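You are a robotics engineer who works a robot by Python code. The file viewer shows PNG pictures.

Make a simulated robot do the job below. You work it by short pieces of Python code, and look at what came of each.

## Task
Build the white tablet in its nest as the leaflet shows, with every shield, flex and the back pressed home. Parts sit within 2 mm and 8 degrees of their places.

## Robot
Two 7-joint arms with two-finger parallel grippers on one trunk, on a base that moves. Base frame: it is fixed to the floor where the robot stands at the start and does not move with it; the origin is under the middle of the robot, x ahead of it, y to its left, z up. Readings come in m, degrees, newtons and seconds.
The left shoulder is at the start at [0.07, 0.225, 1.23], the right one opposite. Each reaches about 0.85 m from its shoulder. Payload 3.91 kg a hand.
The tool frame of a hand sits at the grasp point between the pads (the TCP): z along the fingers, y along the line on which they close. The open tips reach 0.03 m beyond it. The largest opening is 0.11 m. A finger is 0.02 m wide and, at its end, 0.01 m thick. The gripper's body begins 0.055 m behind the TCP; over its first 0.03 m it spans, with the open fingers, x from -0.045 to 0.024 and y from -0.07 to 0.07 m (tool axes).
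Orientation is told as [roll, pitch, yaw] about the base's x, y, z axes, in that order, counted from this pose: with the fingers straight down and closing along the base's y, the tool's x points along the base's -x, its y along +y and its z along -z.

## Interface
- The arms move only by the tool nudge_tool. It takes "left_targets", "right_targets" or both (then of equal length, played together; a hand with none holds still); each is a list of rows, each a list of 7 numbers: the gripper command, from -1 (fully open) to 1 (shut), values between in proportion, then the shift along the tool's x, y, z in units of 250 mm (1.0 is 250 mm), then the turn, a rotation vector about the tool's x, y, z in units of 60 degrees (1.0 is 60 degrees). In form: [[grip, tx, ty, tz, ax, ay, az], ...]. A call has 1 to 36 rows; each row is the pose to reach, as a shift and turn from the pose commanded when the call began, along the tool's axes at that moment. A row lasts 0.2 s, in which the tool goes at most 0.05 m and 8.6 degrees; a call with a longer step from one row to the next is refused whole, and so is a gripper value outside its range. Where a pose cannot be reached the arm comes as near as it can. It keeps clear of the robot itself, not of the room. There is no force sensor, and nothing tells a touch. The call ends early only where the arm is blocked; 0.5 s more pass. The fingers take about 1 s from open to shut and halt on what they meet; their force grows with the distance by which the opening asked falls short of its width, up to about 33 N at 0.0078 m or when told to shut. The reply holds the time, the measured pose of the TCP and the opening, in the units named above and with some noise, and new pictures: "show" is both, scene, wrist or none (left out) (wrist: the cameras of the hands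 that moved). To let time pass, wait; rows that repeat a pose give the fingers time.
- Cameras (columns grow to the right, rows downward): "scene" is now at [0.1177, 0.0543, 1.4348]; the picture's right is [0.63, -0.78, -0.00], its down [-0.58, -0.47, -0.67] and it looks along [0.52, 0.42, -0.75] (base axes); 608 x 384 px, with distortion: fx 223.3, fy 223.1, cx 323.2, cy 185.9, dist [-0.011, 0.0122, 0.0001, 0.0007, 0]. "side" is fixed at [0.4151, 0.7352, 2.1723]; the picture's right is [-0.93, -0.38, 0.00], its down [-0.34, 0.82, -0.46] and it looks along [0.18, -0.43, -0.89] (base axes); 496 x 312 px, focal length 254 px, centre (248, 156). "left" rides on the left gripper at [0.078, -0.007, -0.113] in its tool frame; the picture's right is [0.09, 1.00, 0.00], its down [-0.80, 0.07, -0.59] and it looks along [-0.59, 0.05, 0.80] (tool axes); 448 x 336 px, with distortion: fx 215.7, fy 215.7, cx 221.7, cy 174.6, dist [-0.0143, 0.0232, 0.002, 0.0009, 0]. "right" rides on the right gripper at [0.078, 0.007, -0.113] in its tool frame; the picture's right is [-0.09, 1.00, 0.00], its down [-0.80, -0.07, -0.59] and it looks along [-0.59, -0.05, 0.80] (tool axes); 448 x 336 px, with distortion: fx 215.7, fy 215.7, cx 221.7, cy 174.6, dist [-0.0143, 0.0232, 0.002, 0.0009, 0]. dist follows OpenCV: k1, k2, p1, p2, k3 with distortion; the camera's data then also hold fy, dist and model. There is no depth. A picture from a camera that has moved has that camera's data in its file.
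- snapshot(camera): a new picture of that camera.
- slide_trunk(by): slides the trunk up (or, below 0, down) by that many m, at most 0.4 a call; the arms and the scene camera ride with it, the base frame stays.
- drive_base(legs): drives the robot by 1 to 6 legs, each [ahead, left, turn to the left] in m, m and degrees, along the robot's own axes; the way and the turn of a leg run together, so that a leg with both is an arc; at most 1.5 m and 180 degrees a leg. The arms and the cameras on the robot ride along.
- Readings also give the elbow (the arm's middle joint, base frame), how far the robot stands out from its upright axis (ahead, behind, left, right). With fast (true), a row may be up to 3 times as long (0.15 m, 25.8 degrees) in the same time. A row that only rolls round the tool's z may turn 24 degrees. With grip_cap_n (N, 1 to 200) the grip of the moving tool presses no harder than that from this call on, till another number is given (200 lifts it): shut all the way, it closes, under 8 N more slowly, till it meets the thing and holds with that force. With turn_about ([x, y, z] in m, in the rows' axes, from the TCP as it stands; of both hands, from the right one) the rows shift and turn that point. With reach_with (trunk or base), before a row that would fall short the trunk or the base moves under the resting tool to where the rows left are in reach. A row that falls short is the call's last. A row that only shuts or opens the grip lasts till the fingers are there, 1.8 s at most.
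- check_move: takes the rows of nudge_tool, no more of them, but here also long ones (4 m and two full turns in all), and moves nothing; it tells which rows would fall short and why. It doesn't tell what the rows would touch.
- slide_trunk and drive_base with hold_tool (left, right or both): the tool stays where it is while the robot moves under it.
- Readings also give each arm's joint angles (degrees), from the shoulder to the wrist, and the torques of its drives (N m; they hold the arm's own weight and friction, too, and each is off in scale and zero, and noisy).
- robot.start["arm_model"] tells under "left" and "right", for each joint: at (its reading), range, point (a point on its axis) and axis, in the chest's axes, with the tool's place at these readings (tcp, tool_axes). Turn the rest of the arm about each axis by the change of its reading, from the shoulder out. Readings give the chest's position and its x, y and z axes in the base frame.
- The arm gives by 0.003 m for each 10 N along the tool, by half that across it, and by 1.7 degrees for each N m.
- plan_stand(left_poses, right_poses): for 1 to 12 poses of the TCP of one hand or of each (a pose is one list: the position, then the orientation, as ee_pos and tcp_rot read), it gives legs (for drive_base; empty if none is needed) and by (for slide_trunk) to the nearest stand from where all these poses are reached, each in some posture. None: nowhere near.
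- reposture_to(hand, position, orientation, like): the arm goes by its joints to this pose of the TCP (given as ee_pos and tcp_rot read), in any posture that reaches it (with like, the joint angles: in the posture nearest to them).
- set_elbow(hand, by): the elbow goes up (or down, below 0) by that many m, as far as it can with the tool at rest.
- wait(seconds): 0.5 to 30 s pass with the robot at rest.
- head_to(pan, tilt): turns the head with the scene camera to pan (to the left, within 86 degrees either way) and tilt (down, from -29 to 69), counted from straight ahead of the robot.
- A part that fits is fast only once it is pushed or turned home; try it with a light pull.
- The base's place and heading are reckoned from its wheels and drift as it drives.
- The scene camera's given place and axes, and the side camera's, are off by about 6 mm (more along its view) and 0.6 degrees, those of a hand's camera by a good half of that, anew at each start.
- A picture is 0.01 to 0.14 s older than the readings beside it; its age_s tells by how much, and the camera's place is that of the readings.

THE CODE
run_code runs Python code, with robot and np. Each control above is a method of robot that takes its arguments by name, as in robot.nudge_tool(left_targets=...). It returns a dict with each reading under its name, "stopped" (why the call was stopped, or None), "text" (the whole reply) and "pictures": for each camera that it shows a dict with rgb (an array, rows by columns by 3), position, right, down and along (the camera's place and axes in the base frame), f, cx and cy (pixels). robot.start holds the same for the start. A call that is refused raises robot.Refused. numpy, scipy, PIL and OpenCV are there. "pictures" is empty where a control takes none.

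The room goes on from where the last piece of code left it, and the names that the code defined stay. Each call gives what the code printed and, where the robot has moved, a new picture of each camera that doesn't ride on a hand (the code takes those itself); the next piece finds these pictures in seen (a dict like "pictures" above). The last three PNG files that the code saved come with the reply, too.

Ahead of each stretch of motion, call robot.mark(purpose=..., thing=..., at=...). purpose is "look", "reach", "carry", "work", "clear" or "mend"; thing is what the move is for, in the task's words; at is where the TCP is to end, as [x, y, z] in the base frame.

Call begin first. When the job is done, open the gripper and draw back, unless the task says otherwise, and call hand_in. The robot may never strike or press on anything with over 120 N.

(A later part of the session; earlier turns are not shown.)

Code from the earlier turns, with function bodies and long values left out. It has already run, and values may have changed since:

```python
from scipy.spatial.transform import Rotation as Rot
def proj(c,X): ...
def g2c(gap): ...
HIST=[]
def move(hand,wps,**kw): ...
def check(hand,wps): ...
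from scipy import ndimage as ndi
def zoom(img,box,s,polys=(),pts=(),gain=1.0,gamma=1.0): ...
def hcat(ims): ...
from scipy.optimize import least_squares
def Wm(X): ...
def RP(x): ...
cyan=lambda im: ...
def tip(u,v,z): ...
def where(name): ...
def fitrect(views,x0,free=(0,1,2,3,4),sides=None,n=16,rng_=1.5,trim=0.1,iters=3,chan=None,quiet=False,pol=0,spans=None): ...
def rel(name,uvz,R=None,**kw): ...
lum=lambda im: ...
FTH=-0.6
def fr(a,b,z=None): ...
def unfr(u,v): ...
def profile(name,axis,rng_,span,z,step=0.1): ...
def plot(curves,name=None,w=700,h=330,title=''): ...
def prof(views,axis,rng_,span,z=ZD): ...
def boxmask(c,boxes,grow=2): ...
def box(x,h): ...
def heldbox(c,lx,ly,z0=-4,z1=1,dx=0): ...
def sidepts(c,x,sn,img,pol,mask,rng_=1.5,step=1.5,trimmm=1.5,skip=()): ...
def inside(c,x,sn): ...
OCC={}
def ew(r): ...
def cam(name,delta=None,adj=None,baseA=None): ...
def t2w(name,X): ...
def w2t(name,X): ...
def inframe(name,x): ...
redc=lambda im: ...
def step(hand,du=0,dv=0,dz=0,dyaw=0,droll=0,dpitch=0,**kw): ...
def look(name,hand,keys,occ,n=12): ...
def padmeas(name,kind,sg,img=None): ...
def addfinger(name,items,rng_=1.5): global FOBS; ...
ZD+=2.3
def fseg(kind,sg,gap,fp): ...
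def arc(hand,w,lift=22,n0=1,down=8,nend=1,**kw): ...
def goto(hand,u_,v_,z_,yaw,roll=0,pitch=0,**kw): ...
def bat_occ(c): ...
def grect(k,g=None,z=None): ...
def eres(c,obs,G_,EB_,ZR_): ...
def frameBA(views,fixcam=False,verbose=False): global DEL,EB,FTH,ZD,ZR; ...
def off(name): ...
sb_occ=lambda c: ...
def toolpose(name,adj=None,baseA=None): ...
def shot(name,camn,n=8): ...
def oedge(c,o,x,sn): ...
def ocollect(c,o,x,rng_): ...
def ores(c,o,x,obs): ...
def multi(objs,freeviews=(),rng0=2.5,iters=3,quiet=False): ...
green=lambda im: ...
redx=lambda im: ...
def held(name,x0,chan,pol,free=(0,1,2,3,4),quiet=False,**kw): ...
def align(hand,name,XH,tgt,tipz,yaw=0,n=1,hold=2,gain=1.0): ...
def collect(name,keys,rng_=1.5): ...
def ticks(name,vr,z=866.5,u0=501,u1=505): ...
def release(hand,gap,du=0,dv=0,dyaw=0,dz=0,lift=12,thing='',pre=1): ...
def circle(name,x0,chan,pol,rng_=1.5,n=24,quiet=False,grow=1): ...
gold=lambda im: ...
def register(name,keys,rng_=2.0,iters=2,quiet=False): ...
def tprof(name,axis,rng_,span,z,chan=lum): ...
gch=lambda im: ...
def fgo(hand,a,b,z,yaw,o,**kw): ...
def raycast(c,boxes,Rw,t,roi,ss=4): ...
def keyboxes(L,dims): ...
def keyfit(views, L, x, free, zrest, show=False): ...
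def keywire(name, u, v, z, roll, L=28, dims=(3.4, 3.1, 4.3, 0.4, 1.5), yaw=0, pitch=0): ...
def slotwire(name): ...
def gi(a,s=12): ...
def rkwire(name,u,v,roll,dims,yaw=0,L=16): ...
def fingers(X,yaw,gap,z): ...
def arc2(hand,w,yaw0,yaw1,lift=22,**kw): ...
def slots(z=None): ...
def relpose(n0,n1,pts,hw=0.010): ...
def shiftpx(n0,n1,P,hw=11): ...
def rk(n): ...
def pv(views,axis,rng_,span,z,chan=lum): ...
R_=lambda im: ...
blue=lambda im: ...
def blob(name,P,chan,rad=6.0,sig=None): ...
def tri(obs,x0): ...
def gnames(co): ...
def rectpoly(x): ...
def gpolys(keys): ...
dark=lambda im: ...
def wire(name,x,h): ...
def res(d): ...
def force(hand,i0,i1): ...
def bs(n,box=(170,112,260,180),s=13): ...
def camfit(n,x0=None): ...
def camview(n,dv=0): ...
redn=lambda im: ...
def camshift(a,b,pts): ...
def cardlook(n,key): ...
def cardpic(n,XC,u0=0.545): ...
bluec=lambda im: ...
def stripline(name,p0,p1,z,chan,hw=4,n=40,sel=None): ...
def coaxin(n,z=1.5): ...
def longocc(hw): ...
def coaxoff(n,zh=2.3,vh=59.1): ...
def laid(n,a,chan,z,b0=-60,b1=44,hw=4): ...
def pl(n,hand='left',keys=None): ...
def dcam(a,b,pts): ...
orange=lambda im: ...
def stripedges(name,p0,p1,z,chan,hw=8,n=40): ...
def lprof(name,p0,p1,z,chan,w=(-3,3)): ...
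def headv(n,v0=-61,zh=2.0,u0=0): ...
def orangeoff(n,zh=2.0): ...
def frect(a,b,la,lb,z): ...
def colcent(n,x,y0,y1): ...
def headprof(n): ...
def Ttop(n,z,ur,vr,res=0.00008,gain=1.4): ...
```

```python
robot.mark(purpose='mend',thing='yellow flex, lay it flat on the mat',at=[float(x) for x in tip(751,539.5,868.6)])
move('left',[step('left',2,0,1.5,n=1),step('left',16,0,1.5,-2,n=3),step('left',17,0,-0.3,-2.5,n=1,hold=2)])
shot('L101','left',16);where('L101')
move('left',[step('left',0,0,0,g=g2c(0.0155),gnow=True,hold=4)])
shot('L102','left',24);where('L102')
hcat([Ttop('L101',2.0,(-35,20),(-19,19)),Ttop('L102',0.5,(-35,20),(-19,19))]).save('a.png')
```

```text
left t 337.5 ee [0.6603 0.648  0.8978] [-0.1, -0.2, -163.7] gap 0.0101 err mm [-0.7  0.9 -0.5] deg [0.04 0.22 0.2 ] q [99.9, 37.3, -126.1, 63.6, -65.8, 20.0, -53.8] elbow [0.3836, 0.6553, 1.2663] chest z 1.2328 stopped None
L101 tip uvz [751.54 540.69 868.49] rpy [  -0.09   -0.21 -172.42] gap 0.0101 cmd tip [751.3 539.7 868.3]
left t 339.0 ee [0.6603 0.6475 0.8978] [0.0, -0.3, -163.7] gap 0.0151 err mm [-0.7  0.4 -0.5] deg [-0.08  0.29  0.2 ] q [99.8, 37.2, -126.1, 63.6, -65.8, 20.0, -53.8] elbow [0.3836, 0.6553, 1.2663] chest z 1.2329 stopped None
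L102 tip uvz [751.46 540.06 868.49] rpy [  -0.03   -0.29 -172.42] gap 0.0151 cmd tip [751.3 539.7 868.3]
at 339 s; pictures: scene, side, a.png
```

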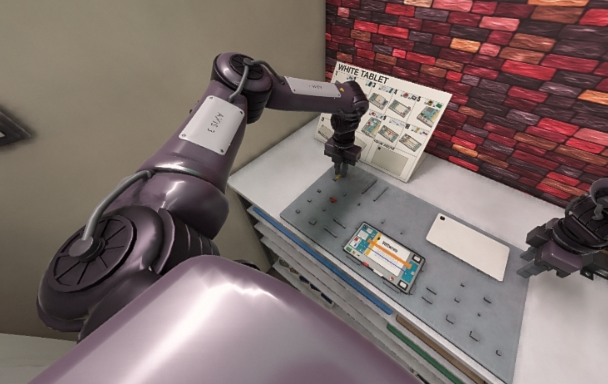

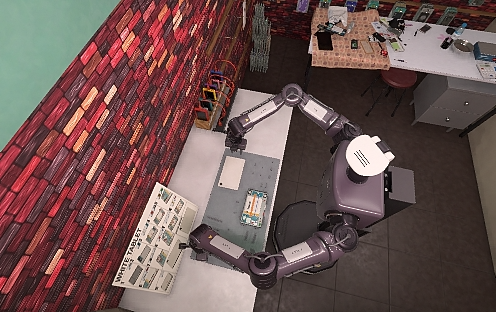

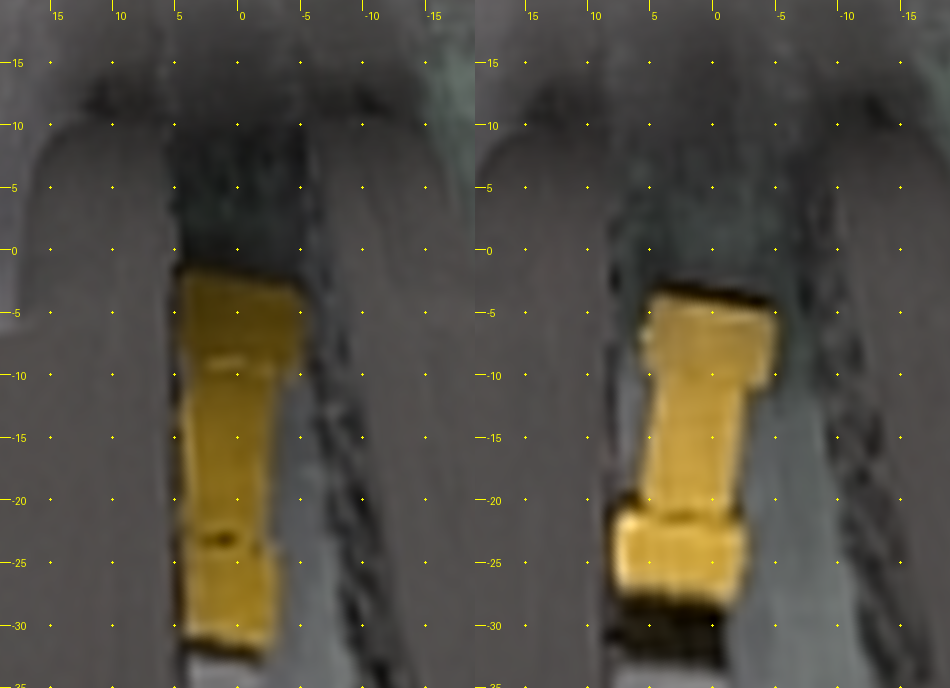

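```python
robot.mark(purpose='mend',thing='yellow flex, grip anew',at=[float(x) for x in tip(742.9,539.3,868)])
iF=len(HIST)-1
move('left',[step('left',-8.6,-0.75,-0.6,-8.0,n=3,hold=2)])
shot('L103','left',16);where('L103');print(force('left',iF,-1))
Ttop('L103',1.5,(-30,20),(-19,19)).save('a.png')
```

```text
left t 340.1 ee [0.6519 0.6461 0.897 ] [0.1, 0.1, -171.7] gap 0.0151 err mm [-0.7  1.  -0.7] deg [-0.08 -0.11  0.2 ] q [101.3, 39.0, -127.3, 67.6, -64.6, 19.0, -60.0] elbow [0.3762, 0.66, 1.2691] chest z 1.2329 stopped None
L103 tip uvz [742.66 539.47 867.59] rpy [  0.03   0.06 179.57] gap 0.0151 cmd tip [742.7  538.95 867.7 ]
[-2.1 -0.1 -2.1]
at 341 s; pictures: scene, side, a.png
```

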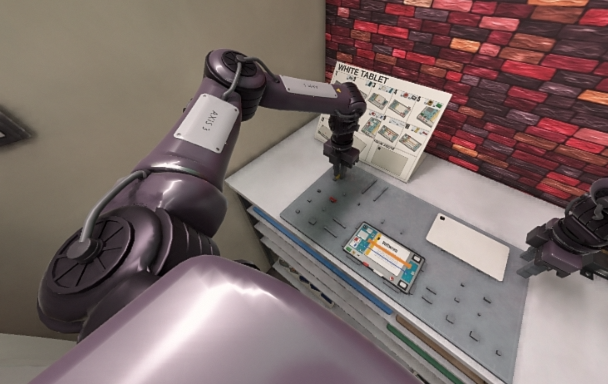

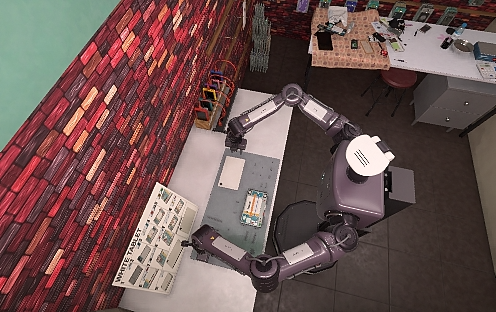

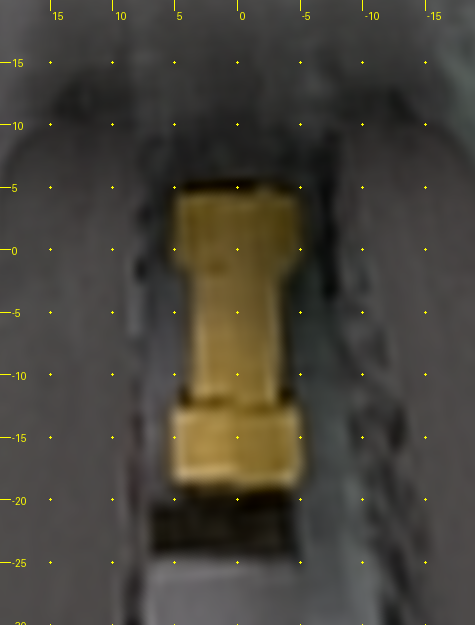

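```python
move('left',[step('left',0,0,0,g=g2c(0.008),gnow=True,hold=5)],grip_cap_n=6)
shot('L104','left',24);where('L104')
hcat([Ttop('L103',1.5,(-30,20),(-19,19)),Ttop('L104',1.5,(-30,20),(-19,19))]).save('a.png')
```

```text
left t 345.7 ee [0.6517 0.6464 0.8975] [0.0, -0.2, -171.8] gap 0.0093 err mm [-0.9  1.3 -0.2] deg [-0.03  0.2   0.1 ] q [101.2, 39.0, -127.3, 67.4, -64.7, 19.3, -60.2] elbow [0.3764, 0.6632, 1.2671] chest z 1.2342 stopped None
L104 tip uvz [742.33 539.87 868.22] rpy [  0.03  -0.14 179.45] gap 0.0093 cmd tip [742.7  538.95 867.7 ]
at 346 s; pictures: scene, side, a.png
```

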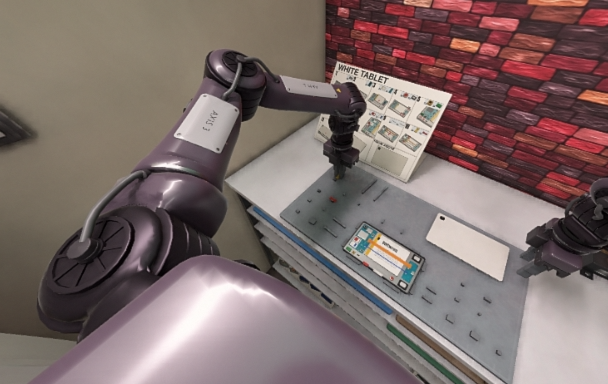

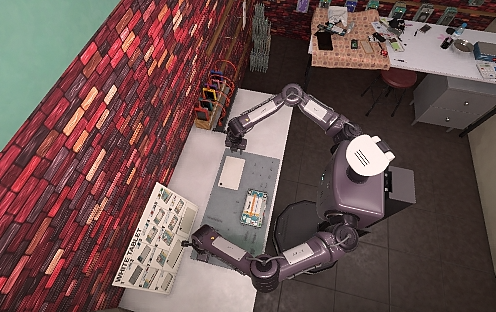

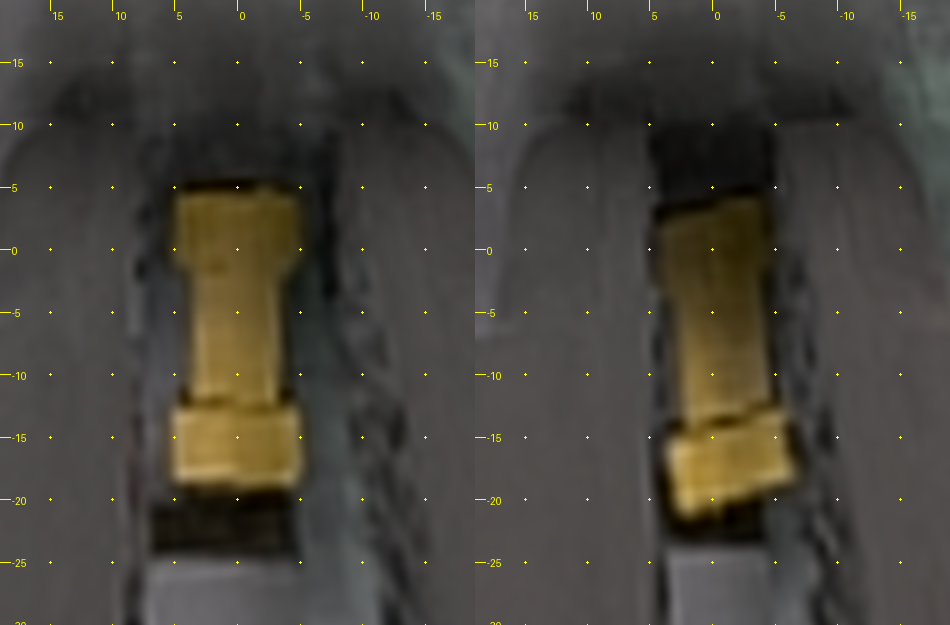

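```python
shot('L105','left',24)
def flexmodel(x,L=23.3,W=10,hl=6,nw=7):
    """x=[u,v,z,yaw,roll,pitch] of the top face's centre; outline points (mm)"""
    h=L/2;o=np.array([[h,W/2],[h,-W/2],[h-hl,-W/2],[h-hl,-nw/2],[-h+hl,-nw/2],[-h+hl,-W/2],[-h,-W/2],[-h,W/2],[-h+hl,W/2],[-h+hl,nw/2],[h-hl,nw/2],[h-hl,W/2],[h,W/2]])
    R=Rot.from_euler('xyz',[x[4],x[5],x[3]],degrees=True).as_matrix();return np.c_[o,np.zeros(len(o))]@R.T+x[:3]
def fitflex(name,x0,chan,free=(0,1,3,4,5),edges=range(12),L=23.3,iters=4,rng=1.2,quiet=False,prior=.02):
    c=cam(name);g=chan(c['rgbf']);x=np.array(x0,float);free=list(free)
    for it in range(iters):
        P=flexmodel(x,L);q=proj(c,Wm(P/1e3));ar=np.sum(q[:-1,0]*q[1:,1]-q[1:,0]*q[:-1,1]);data=[]
        for i in edges:
            d=q[i+1]-q[i];ln=np.linalg.norm(d)
            if ln<3: continue
            nrm=np.array([d[1],-d[0]])/ln*np.sign(ar);ts=np.arange(-2.2,2.21,.1)*rng/1.2
            for t in np.linspace(1.5/ln,1-1.5/ln,max(2,int(ln/1.5))):
                p=q[i]+t*d;pp=p+ts[:,None]*nrm;v=ndi.map_coordinates(g,[pp[:,1],pp[:,0]],order=3);dv=-np.gradient(v);j=dv.argmax()
                if 0<j<len(ts)-1 and dv[j]>0.3: data.append((i,pp[j]))
        def res(y):
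            z=x.copy();z[free]=y;qq=proj(c,Wm(flexmodel(z,L)/1e3));r=[]
            for i,p in data:
                d=qq[i+1]-qq[i];r.append(((p-qq[i])@np.array([d[1],-d[0]]))/np.linalg.norm(d))
            return np.r_[r,(y-np.array(x0,float)[free])*prior]
        s=least_squares(res,x[free],loss='soft_l1',f_scale=.3);x[free]=s.x
    if not quiet: print(name,x.round(2),'n',len(data),'rms %.2f'%np.sqrt(np.mean(s.fun[:len(data)]**2)))
    return x
def showflex(name,x,box=(195,125,250,180),s=11,L=23.3,extra=(),gain=1.6):
    c=cam(name);return zoom(c['rgbf'],box,s,polys=[proj(c,Wm(flexmodel(x,L)/1e3))]+[proj(c,Wm(p)) for p in extra],gain=gain,gamma=.8)
x3=fitflex('T:L103',[-7,0,1.8,0,0,0],gold,free=(0,1,3,4))
x4=fitflex('T:L104',[-7,-1,3.2,5,18,0],gold,free=(0,1,3,4,5))
x5=fitflex('T:L105',x4,gold,free=(0,1,3,4,5))
hcat([showflex('T:L103',x3),showflex('T:L104',x4),showflex('T:L105',x5)]).save('a.png')
```

```text
T:L103 [-6.79  0.14  1.8  -0.1  -1.93  0.  ] n 49 rms 0.18
T:L104 [-7.15 -0.73  3.2   3.98 20.06  0.87] n 48 rms 0.27
T:L105 [-7.11 -0.74  3.2   4.07 19.93  0.83] n 48 rms 0.29
at 349 s; pictures: a.png
```

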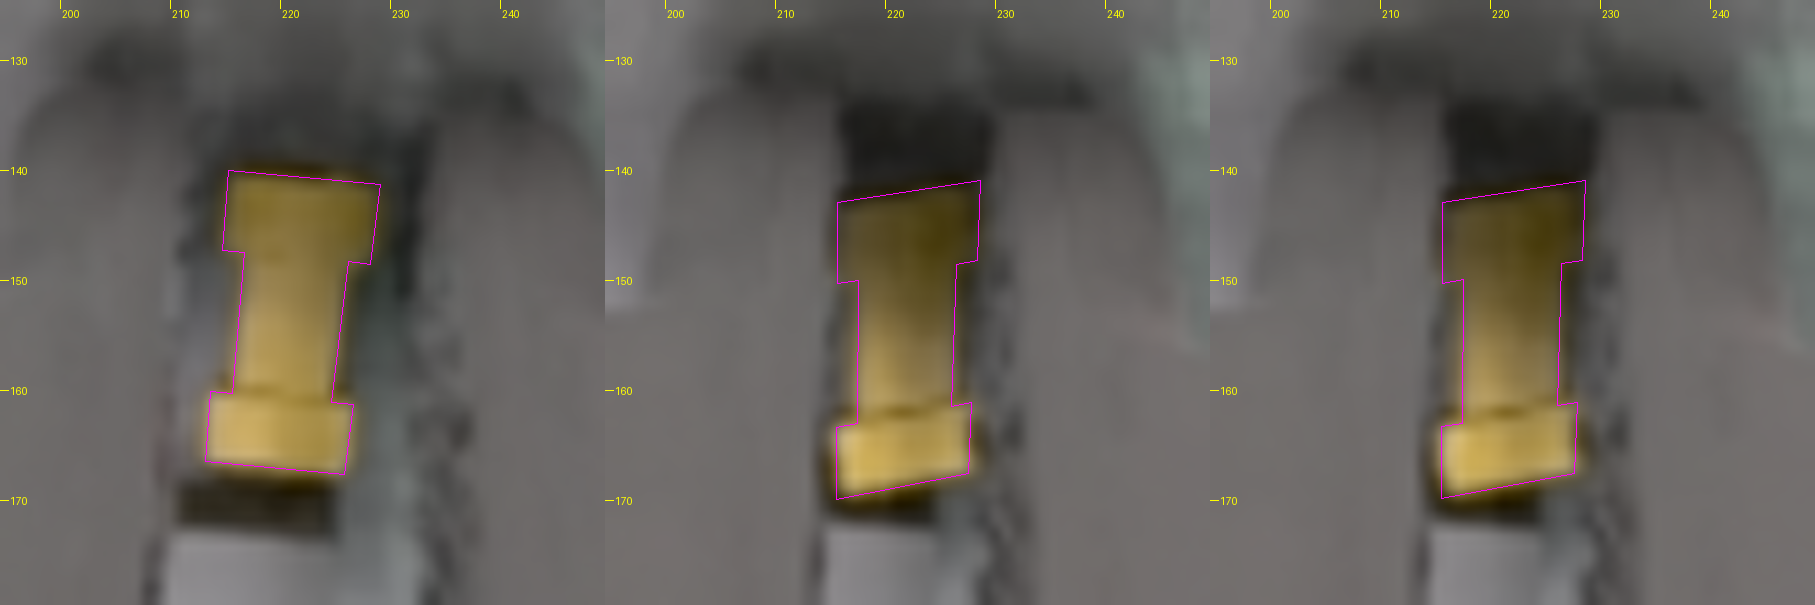

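```python
OL=(-0.3,-0.3,-0.5)
robot.mark(purpose='carry',thing='yellow flex',at=[float(x) for x in tip(*fr(-27.15,49.9),ZD+1.9)])
w=fgo('left',-27.15,49.9,7.5,-183.5,OL)
ws=[step('left',1,0,12,n=2),step('left',-8,-10,26,n=1),dict(fgo('left',-18,60,18,-183.5,OL),v=0.04),dict(w,n=2,hold=2)]
check('left',ws)
move('left',ws)
shot('L106','left',24);where('L106')
x6=fitflex('T:L106',[-6.8,-.7,3.7,4,20,0],gold,free=(0,1,3,4,5))
c=cam('L106');zoom(c['rgbf'],(120,20,330,210),5,polys=[proj(c,Wm(p)) for p in gpolys(['RIM','b1','b4','dC','sL','kF','kN','B'])]).save('a.png')
```

```text
14 every row is in reach
left t 352.9 ee [0.4888 0.4041 0.9088] [0.1, 0.2, -175.1] gap 0.0093 err mm [-0.7 -0.4 -1. ] deg [-0.08 -0.21  0.23] q [102.1, 36.9, -115.5, 119.4, -69.5, -0.7, -13.2] elbow [0.3849, 0.6493, 1.2755] chest z 1.2316 stopped None
L106 tip uvz [545.04 326.25 879.24] rpy [ -0.03   0.17 176.15] gap 0.0093 cmd tip [545.02 325.85 879.77]
T:L106 [-6.82 -0.76  3.7   3.54 25.14  0.57] n 47 rms 0.22
at 353 s; pictures: scene, side, a.png
```

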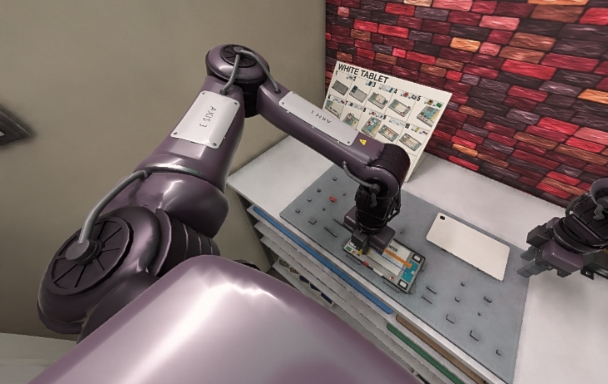

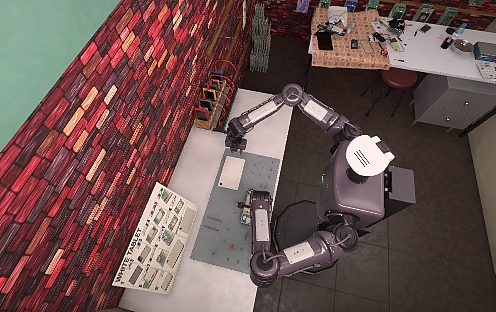

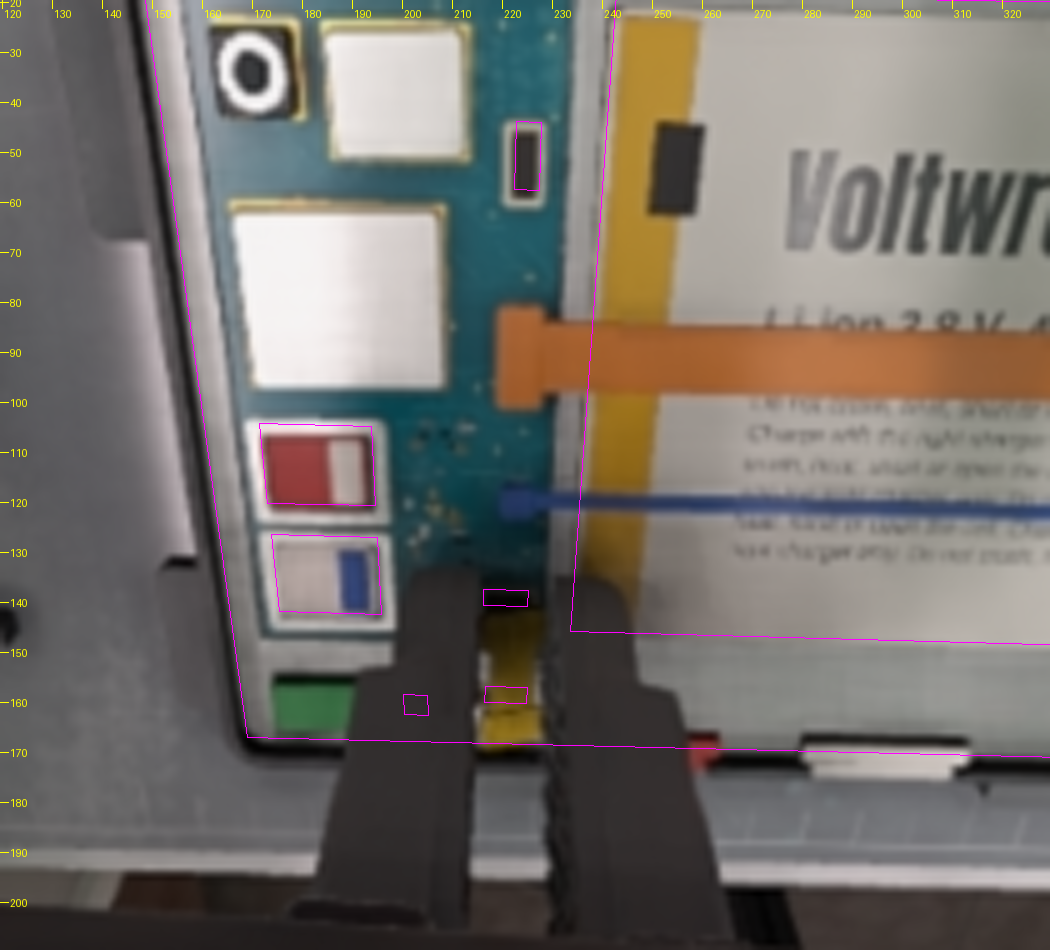

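```python
LK7=['RIM','b1','kF','kN']
OCC['L106']=lambda c:[];register('L106',LK7);X,r=where('L106');print(off('L106').round(2),unfr(*X[:2]).round(2),round(X[2]-ZD,2))
def yoff(n,xh,tgt=(-33.95,50.58),dv=1.0):
    P=t2w(n,[[xh[0],xh[1]+dv,xh[2]]])[0];yaw=where(n)[1][2];yaw=(yaw+45)%90-45
    print('landing offset',(unfr(*P[:2])-tgt).round(2),'yaw %.2f'%(yaw+xh[3]-FTH))
yoff('L106',x6)
c=cam('L106');ov=gpolys(['RIM','b1','b4','dC','sL','kF','kN','B'])+[frect(11.45,49.85,13,6,2.3),frect(-8.4,49.85,5,5,2.3)]
xc=fitrect(['L106'],[*fr(33.5,31.6),FTH,10,6,ZD+1.1],free=(0,1,3,4),n=8);print(unfr(*xc[:2]))
zoom(c['rgbf'],(150,20,290,180),6.5,polys=[proj(c,Wm(p)) for p in ov+[RP(xc)]],gain=1.2).save('a.png')
```

```text
L106 adj [0.99 0.27 0.09] [-0.2  -0.02 -0.31] edges 16 rms 0.18 kN.r -0.39
L106 tip uvz [546.05 326.25 879.33] rpy [  0.18   0.18 175.83] gap 0.0093 cmd tip [545.02 325.85 879.77]
[-1.03 -0.4   0.44] [-26.42  50.01] 6.56
L106 tip uvz [546.05 326.25 879.33] rpy [  0.18   0.18 175.83] gap 0.0093 cmd tip [545.02 325.85 879.77]
landing offset [0.73 0.12] yaw -0.09
[605.83, 307.41, -0.53, 9.81, 5.85, 873.87] L106.f:8 -0.00/0.23 L106.r:8 -0.00/0.06 L106.n:8 0.00/0.04 L106.l:8 -0.01/0.08
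[33.53317931 31.72030378]
at 353 s; pictures: a.png
```

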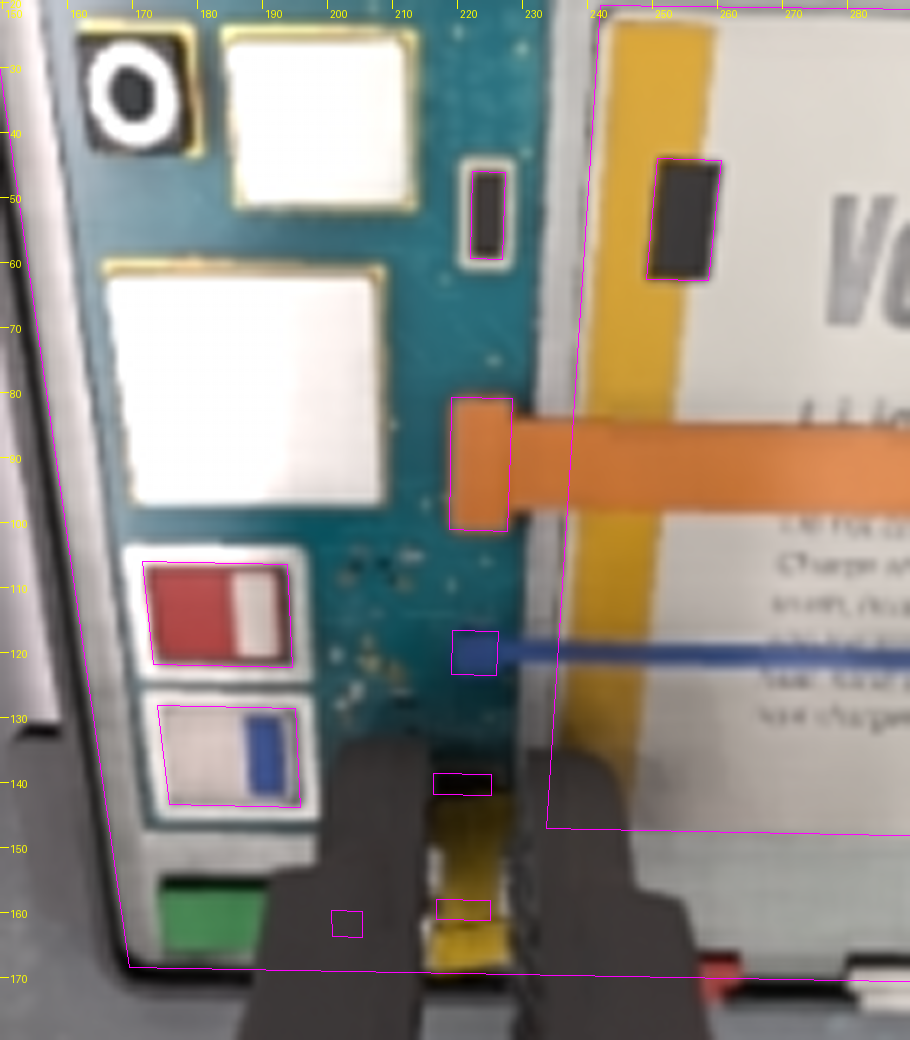

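```python
iF=len(HIST)-1
move('left',[step('left',-0.7,-0.1,-4.6,n=2,hold=3)])
X=pl('L107','left',LK7)
x7=fitflex('T:L107',x6,gold,free=(0,1,3,4,5));yoff('L107',x7)
c=cam('L107');zoom(c['rgbf'],(170,100,270,185),10,polys=[proj(c,Wm(p)) for p in ov],gain=1.5,gamma=.8).save('a.png')
```

```text
left t 354.0 ee [0.4894 0.4052 0.9044] [0.1, 0.2, -175.1] gap 0.0093 err mm [ 0.6  0.9 -0.8] deg [-0.08 -0.21  0.23] q [101.6, 36.8, -115.8, 119.2, -69.1, -1.3, -13.4] elbow [0.3832, 0.6523, 1.2755] chest z 1.2316 stopped None
L107 adj [0.17 0.26 0.79] [-0.08 -0.06 -0.26] edges 16 rms 0.17 kN.r -0.54
L107 tip uvz [545.48 326.43 874.96] rpy [  0.13   0.25 175.87] gap 0.0093 cmd tip [544.32 325.75 875.17]
[-1.16 -0.68  0.21] frame [-26.99  50.18] 2.19 force [-0.  -0.8  0.4]
T:L107 [-6.7  -0.7   3.7   3.89 22.59 -2.46] n 48 rms 0.20
L107 tip uvz [545.48 326.43 874.96] rpy [  0.13   0.25 175.87] gap 0.0093 cmd tip [544.32 325.75 875.17]
landing offset [0.27 0.33] yaw 0.30
at 354 s; pictures: scene, side, a.png
```

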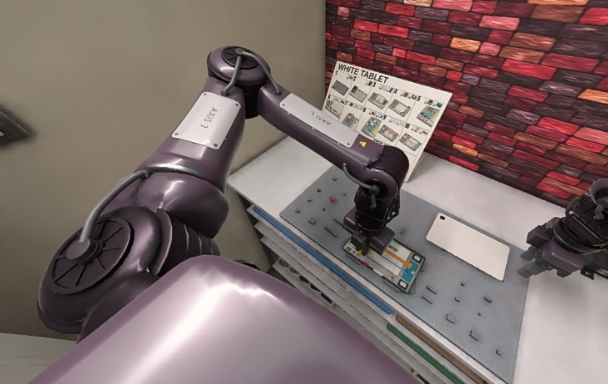

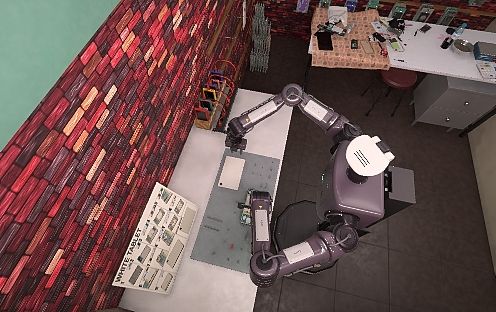

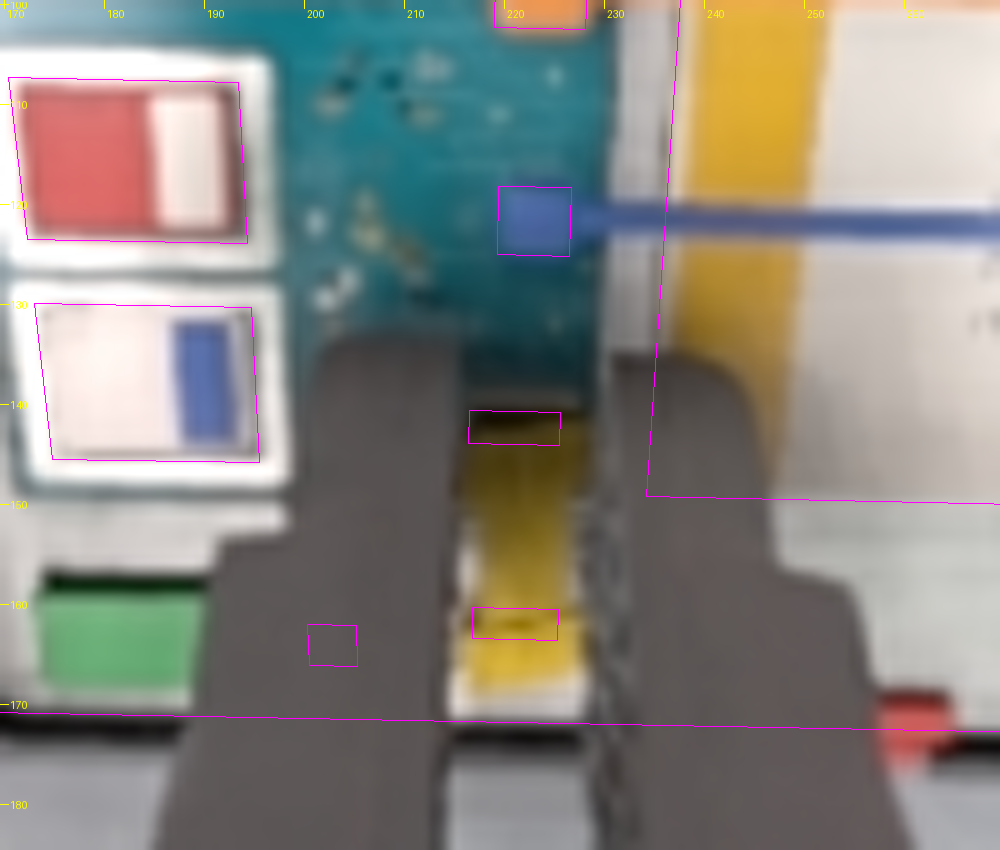

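```python
move('left',[step('left',-0.2,-0.3,-0.7,n=1,hold=2),step('left',-0.2,-0.3,-0.7,g=g2c(0.0145),gnow=True,hold=4)])
X=pl('L108','left',LK7)
x8=fitflex('L108',[*fr(-33.95,50.58),ZD+2.3,FTH,0,0],gold,free=(0,1,3,4,5));print('offset',(unfr(*x8[:2])-[-33.95,50.58]).round(2),x8[3]-FTH)
c=cam('L108');zoom(c['rgbf'],(170,100,270,185),10,polys=[proj(c,Wm(p)) for p in ov+[flexmodel([*fr(-33.95,50.58),ZD+2.3,FTH,0,0])/1e3]],gain=1.5,gamma=.8).save('a.png')
```

```text
left t 356.3 ee [0.4889 0.4044 0.9051] [0.0, -0.1, -175.5] gap 0.0146 err mm [0.3 0.4 0.6] deg [-0.01  0.1  -0.17] q [101.5, 36.7, -115.8, 119.0, -69.0, -1.1, -13.8] elbow [0.3843, 0.6452, 1.2751] chest z 1.2316 stopped None
L108 adj [ 0.28  1.44 -0.41] [-0.19 -0.01 -0.28] edges 14 rms 0.09 
L108 tip uvz [545.24 326.44 874.6 ] rpy [  0.23  -0.09 175.44] gap 0.0146 cmd tip [544.12 325.45 874.47]
[-1.13 -0.99 -0.13] frame [-27.22  50.19] 1.83 force [ 0.1  1.7 -0.2]
L108 [539.24 326.62 875.07   1.69  -2.89  -0.41] n 49 rms 0.19
offset [ 0.72 -0.27] 2.223597288335295
at 356 s; pictures: scene, side, a.png
```

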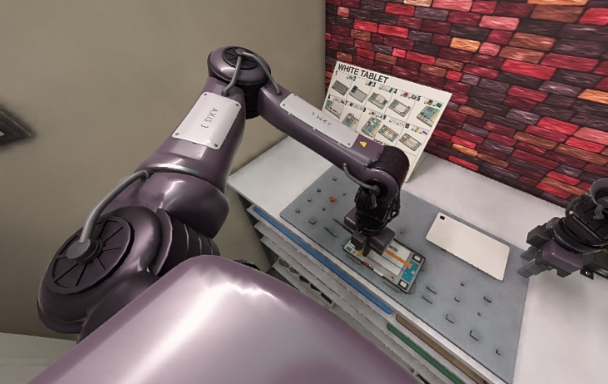

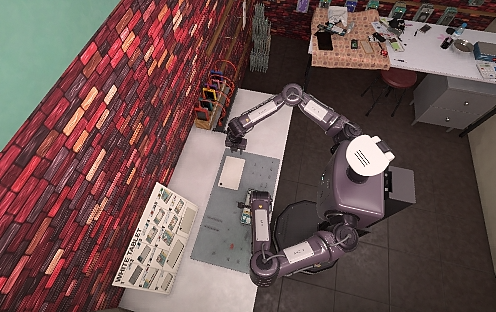

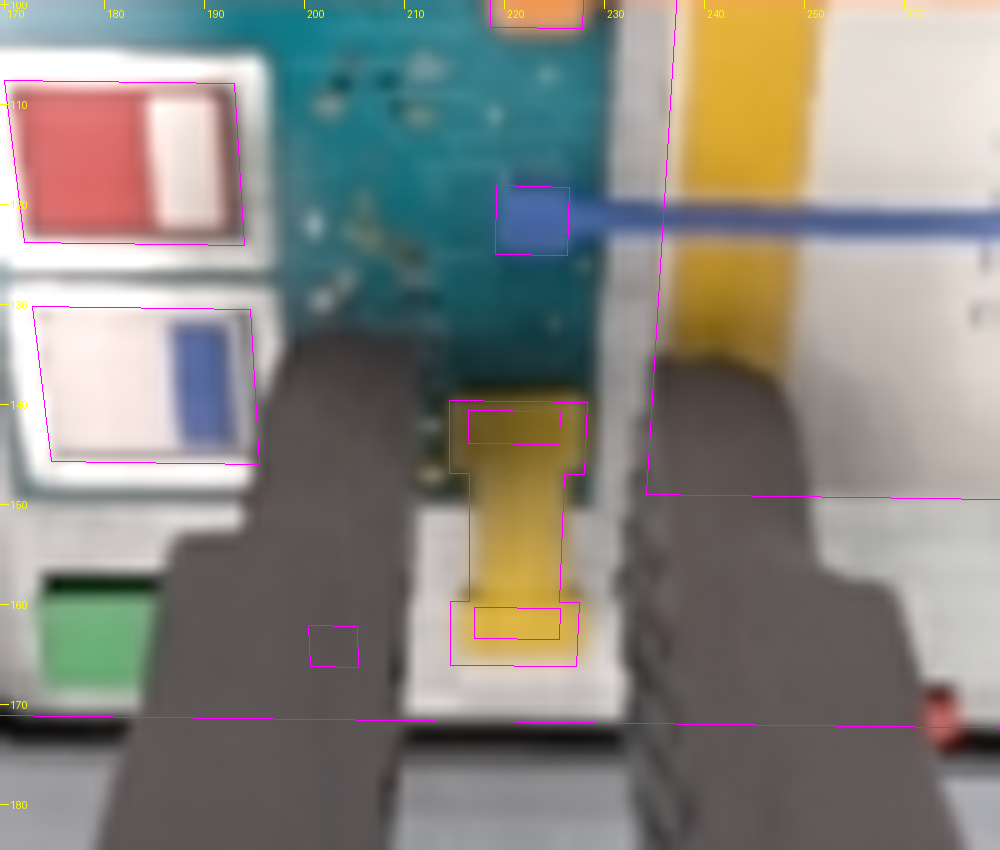

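```python
OL=(-1.0,-0.7,0.0)
robot.mark(purpose='work',thing='yellow flex, far head',at=[float(x) for x in tip(*fr(-24,49),ZD+2.3)])
move('left',[step('left',0,0,7,n=2),fgo('left',-24.3,49.2,8.5,-180,OL,g=1.0,n=2,hold=3)],grip_cap_n=8)
iF=len(HIST)-1
X=pl('L109','left',LK7);d=np.array([-24.3,49.2])-unfr(*X[:2]);h=X[2]-ZD
move('left',[step('left',d[0],d[1],3.6-h,n=2),step('left',d[0],d[1],-6.2-h,n=4,hold=3)])
X=pl('L110','left',LK7)
c=cam('L110');zoom(c['rgbf'],(170,100,270,185),10,polys=[proj(c,Wm(p)) for p in ov],gain=1.5,gamma=.8).save('a.png')
```

```text
left t 357.9 ee [0.4924 0.4031 0.9105] [-0.1, -0.2, -172.0] gap 0.0 err mm [ 0.7 -0.7 -0.8] deg [ 0.07  0.21 -0.17] q [101.8, 36.6, -114.7, 118.7, -70.2, -0.1, -10.3] elbow [0.3822, 0.6521, 1.2762] chest z 1.2316 stopped None
L109 adj [-0.31  1.76 -0.23] [-0.24 -0.05 -0.31] edges 16 rms 0.10 b1.n 0.31 kN.r -0.40
L109 tip uvz [547.59 325.8  880.77] rpy [  0.12  -0.2  178.96] gap 0.0 cmd tip [547.16 324.72 881.27]
[-0.43 -1.08  0.5 ] frame [-24.87  49.57] 8.0 force [0. 0. 0.]
left t 359.8 ee [0.4925 0.4032 0.9051] [-0.2, -0.2, -172.1] gap 0.0 err mm [ 0.1 -0.3  8. ] deg [ 0.17  0.23 -0.27] q [101.1, 35.8, -115.9, 117.4, -69.0, -0.7, -11.0] elbow [0.389, 0.6489, 1.275] chest z 1.2336 stopped None
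L110 adj [0.41 1.52 0.07] [-0.11 -0.02 -0.34] edges 16 rms 0.11 kF.r -0.30 kN.r -0.42
L110 tip uvz [548.54 325.38 875.13] rpy [ -0.06  -0.25 178.88] gap 0.0 cmd tip [547.73 324.35 867.07]
[-0.81 -1.03 -8.06] frame [-23.92  49.16] 2.37 force [  1.4  -2.5 -20.6]
at 360 s; pictures: scene, side, a.png
```

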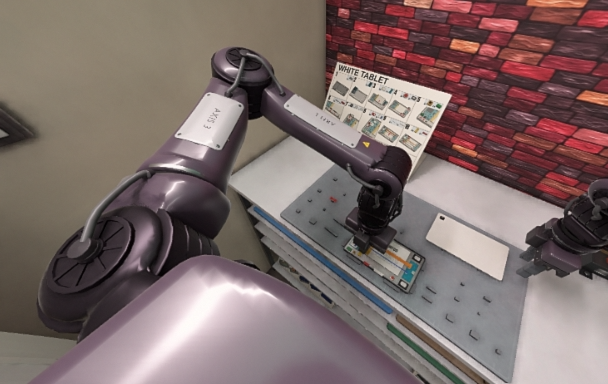

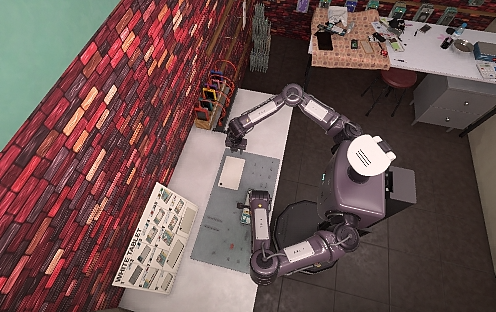

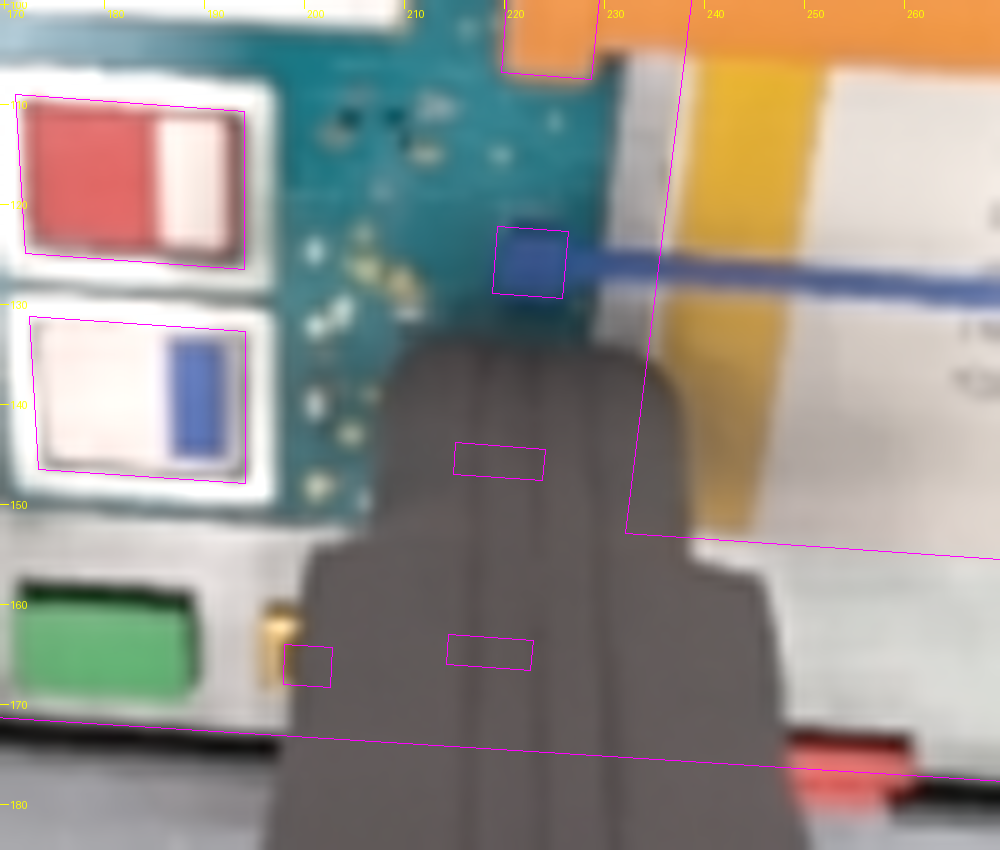

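```python
robot.mark(purpose='work',thing='yellow flex, near head',at=[float(x) for x in tip(*fr(-40.5,48.3),ZD+2.3)])
move('left',[step('left',0,0,11.5,n=2),step('left',-8,-0.4,13.5,0.4,n=1),step('left',-16.3,-0.8,12,0.6,n=1,hold=1),step('left',-16.3,-0.8,8.5,0.6,n=1),step('left',-16.3,-0.8,0,0.6,n=4,hold=3)])
X=pl('L111','left',LK7)
c=cam('L111');zoom(c['rgbf'],(170,100,270,185),10,polys=[proj(c,Wm(p)) for p in ov+[flexmodel([*fr(-33.95,50.58),ZD+2.3,FTH,0,0])/1e3]],gain=1.5,gamma=.8).save('a.png')
for n in('L80','L81'):
    fitflex(n,[638.7,491,875.7,90,0,0],redn,free=(0,1,3),L=24.1)
```

```text
left t 362.9 ee [0.4764 0.4004 0.9057] [0.0, 0.2, -171.1] gap 0.0 err mm [0.  0.2 8.6] deg [ 0.03 -0.2   0.13] q [100.6, 36.9, -115.3, 120.9, -69.4, -2.4, -7.7] elbow [0.382, 0.6534, 1.2722] chest z 1.2336 stopped None
L111 adj [ 0.71  1.6  -0.14] [-0.35  0.01 -0.26] edges 15 rms 0.15 kF.r -0.43 kF.l 0.37 kN.r 1.67
L111 tip uvz [531.91 324.67 875.45] rpy [  0.35   0.07 179.95] gap 0.0 cmd tip [531.43 323.55 867.07]
[-0.48 -1.11 -8.38] frame [-40.54  48.29] 2.69 force [  0.8  -2.3 -22.4]
L80 [638.36 490.54 875.7   89.64   0.     0.  ] n 71 rms 0.16
L81 [639.43 491.45 875.7   89.69   0.     0.  ] n 75 rms 0.20
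at 363 s; pictures: scene, side, a.png
```

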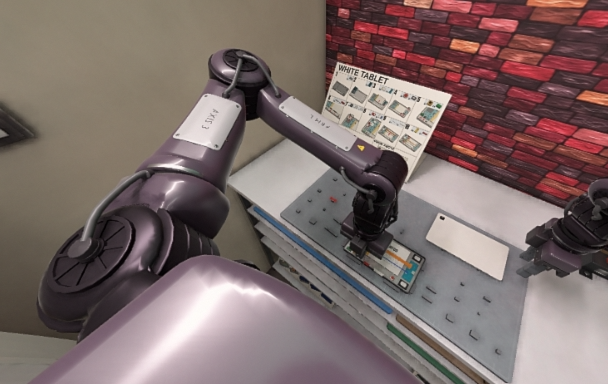

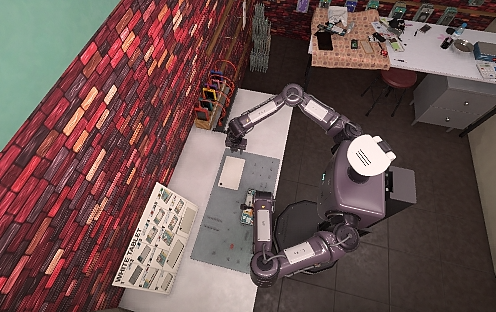

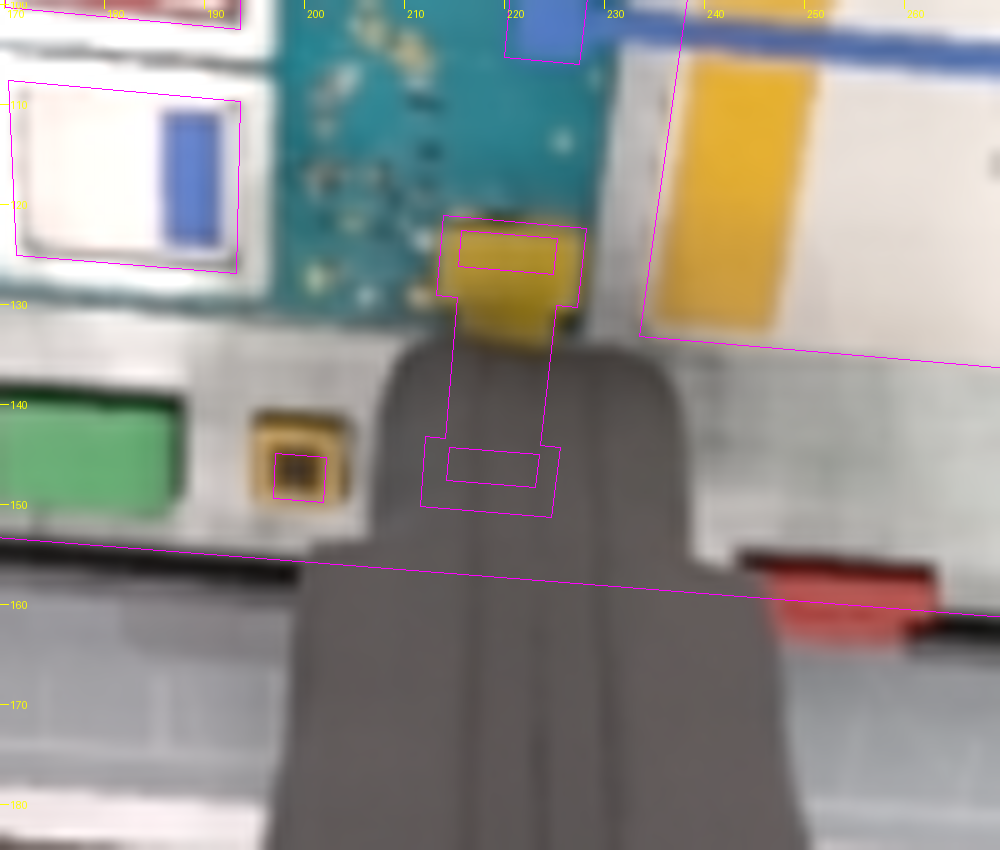

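```python
robot.mark(purpose='reach',thing='red flex',at=[float(x) for x in tip(638.9,491,873.3)])
ws=[step('left',0,0,14,n=2),step('left',6,12,26,n=1),goto('left',632,480,893,-180.3,g=g2c(0.031),v=0.04),goto('left',638.5,490.5,881.5,-180.3,n=2,hold=2)]
move('left',ws)
shot('L112','left',20);where('L112')
xr=fitflex('L112',[638.9,491,875.5,89.7,0,0],redn,free=(0,1,3),L=24.1)
showflex('L112',xr,box=(185,115,260,175),L=24.1).save('a.png')
```

```text
left t 366.5 ee [0.5564 0.5804 0.9122] [-0.1, 0.1, -171.5] gap 0.0316 err mm [-0.6 -1.   0.7] deg [ 0.11 -0.08  0.1 ] q [107.3, 53.2, -123.8, 100.3, -68.6, 6.3, -44.6] elbow [0.3147, 0.7066, 1.2767] chest z 1.2331 stopped None
L112 tip uvz [638.55 489.81 881.99] rpy [ -0.03   0.09 179.74] gap 0.0316 cmd tip [638.5 490.5 881.5]
L112 [638.42 490.28 875.5   89.25   0.     0.  ] n 54 rms 0.20
at 367 s; pictures: scene, side, a.png
```

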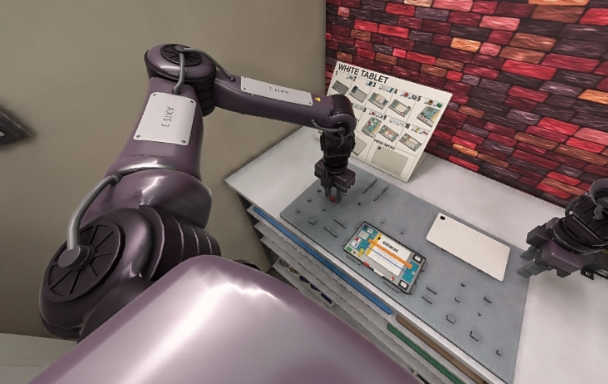

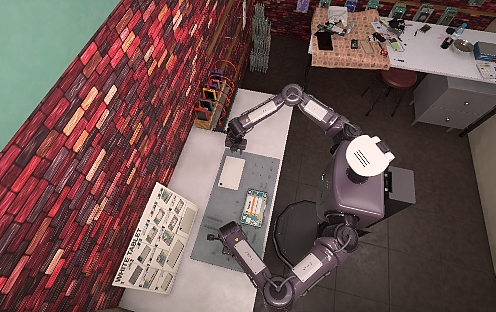

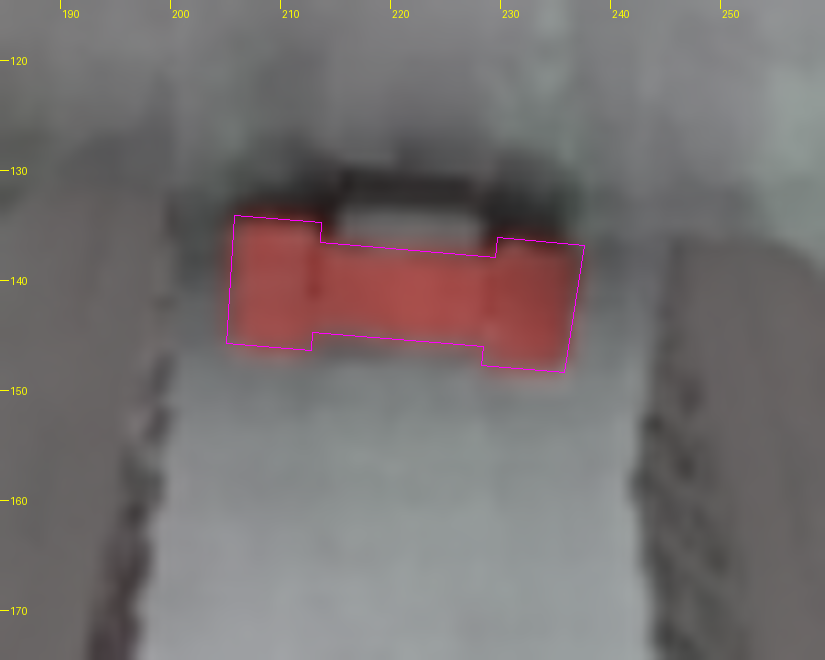

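```python
move('left',[step('left',-0.1,0.4,-8.5,-0.3,n=2,hold=2)])
shot('L113','left',20);where('L113')
xr=fitflex('T:L113',[0,0,2.2,90,0,0],redn,free=(0,1,3),L=24.1)
showflex('T:L113',xr,box=(185,115,260,175),L=24.1).save('a.png')
```

```text
left t 367.4 ee [0.5562 0.5829 0.9037] [0.0, 0.0, -172.1] gap 0.0316 err mm [-0.6  1.1  0.7] deg [ 0.   0.  -0.2] q [106.2, 53.0, -124.0, 99.7, -67.6, 5.8, -45.4] elbow [0.3151, 0.7065, 1.2775] chest z 1.2331 stopped None
L113 tip uvz [638.18 491.61 873.83] rpy [ -0.04  -0.03 179.18] gap 0.0316 cmd tip [638.4 490.9 873. ]
T:L113 [-0.37 -0.1   2.2  90.11  0.    0.  ] n 55 rms 0.19
at 367 s; pictures: scene, side, a.png
```

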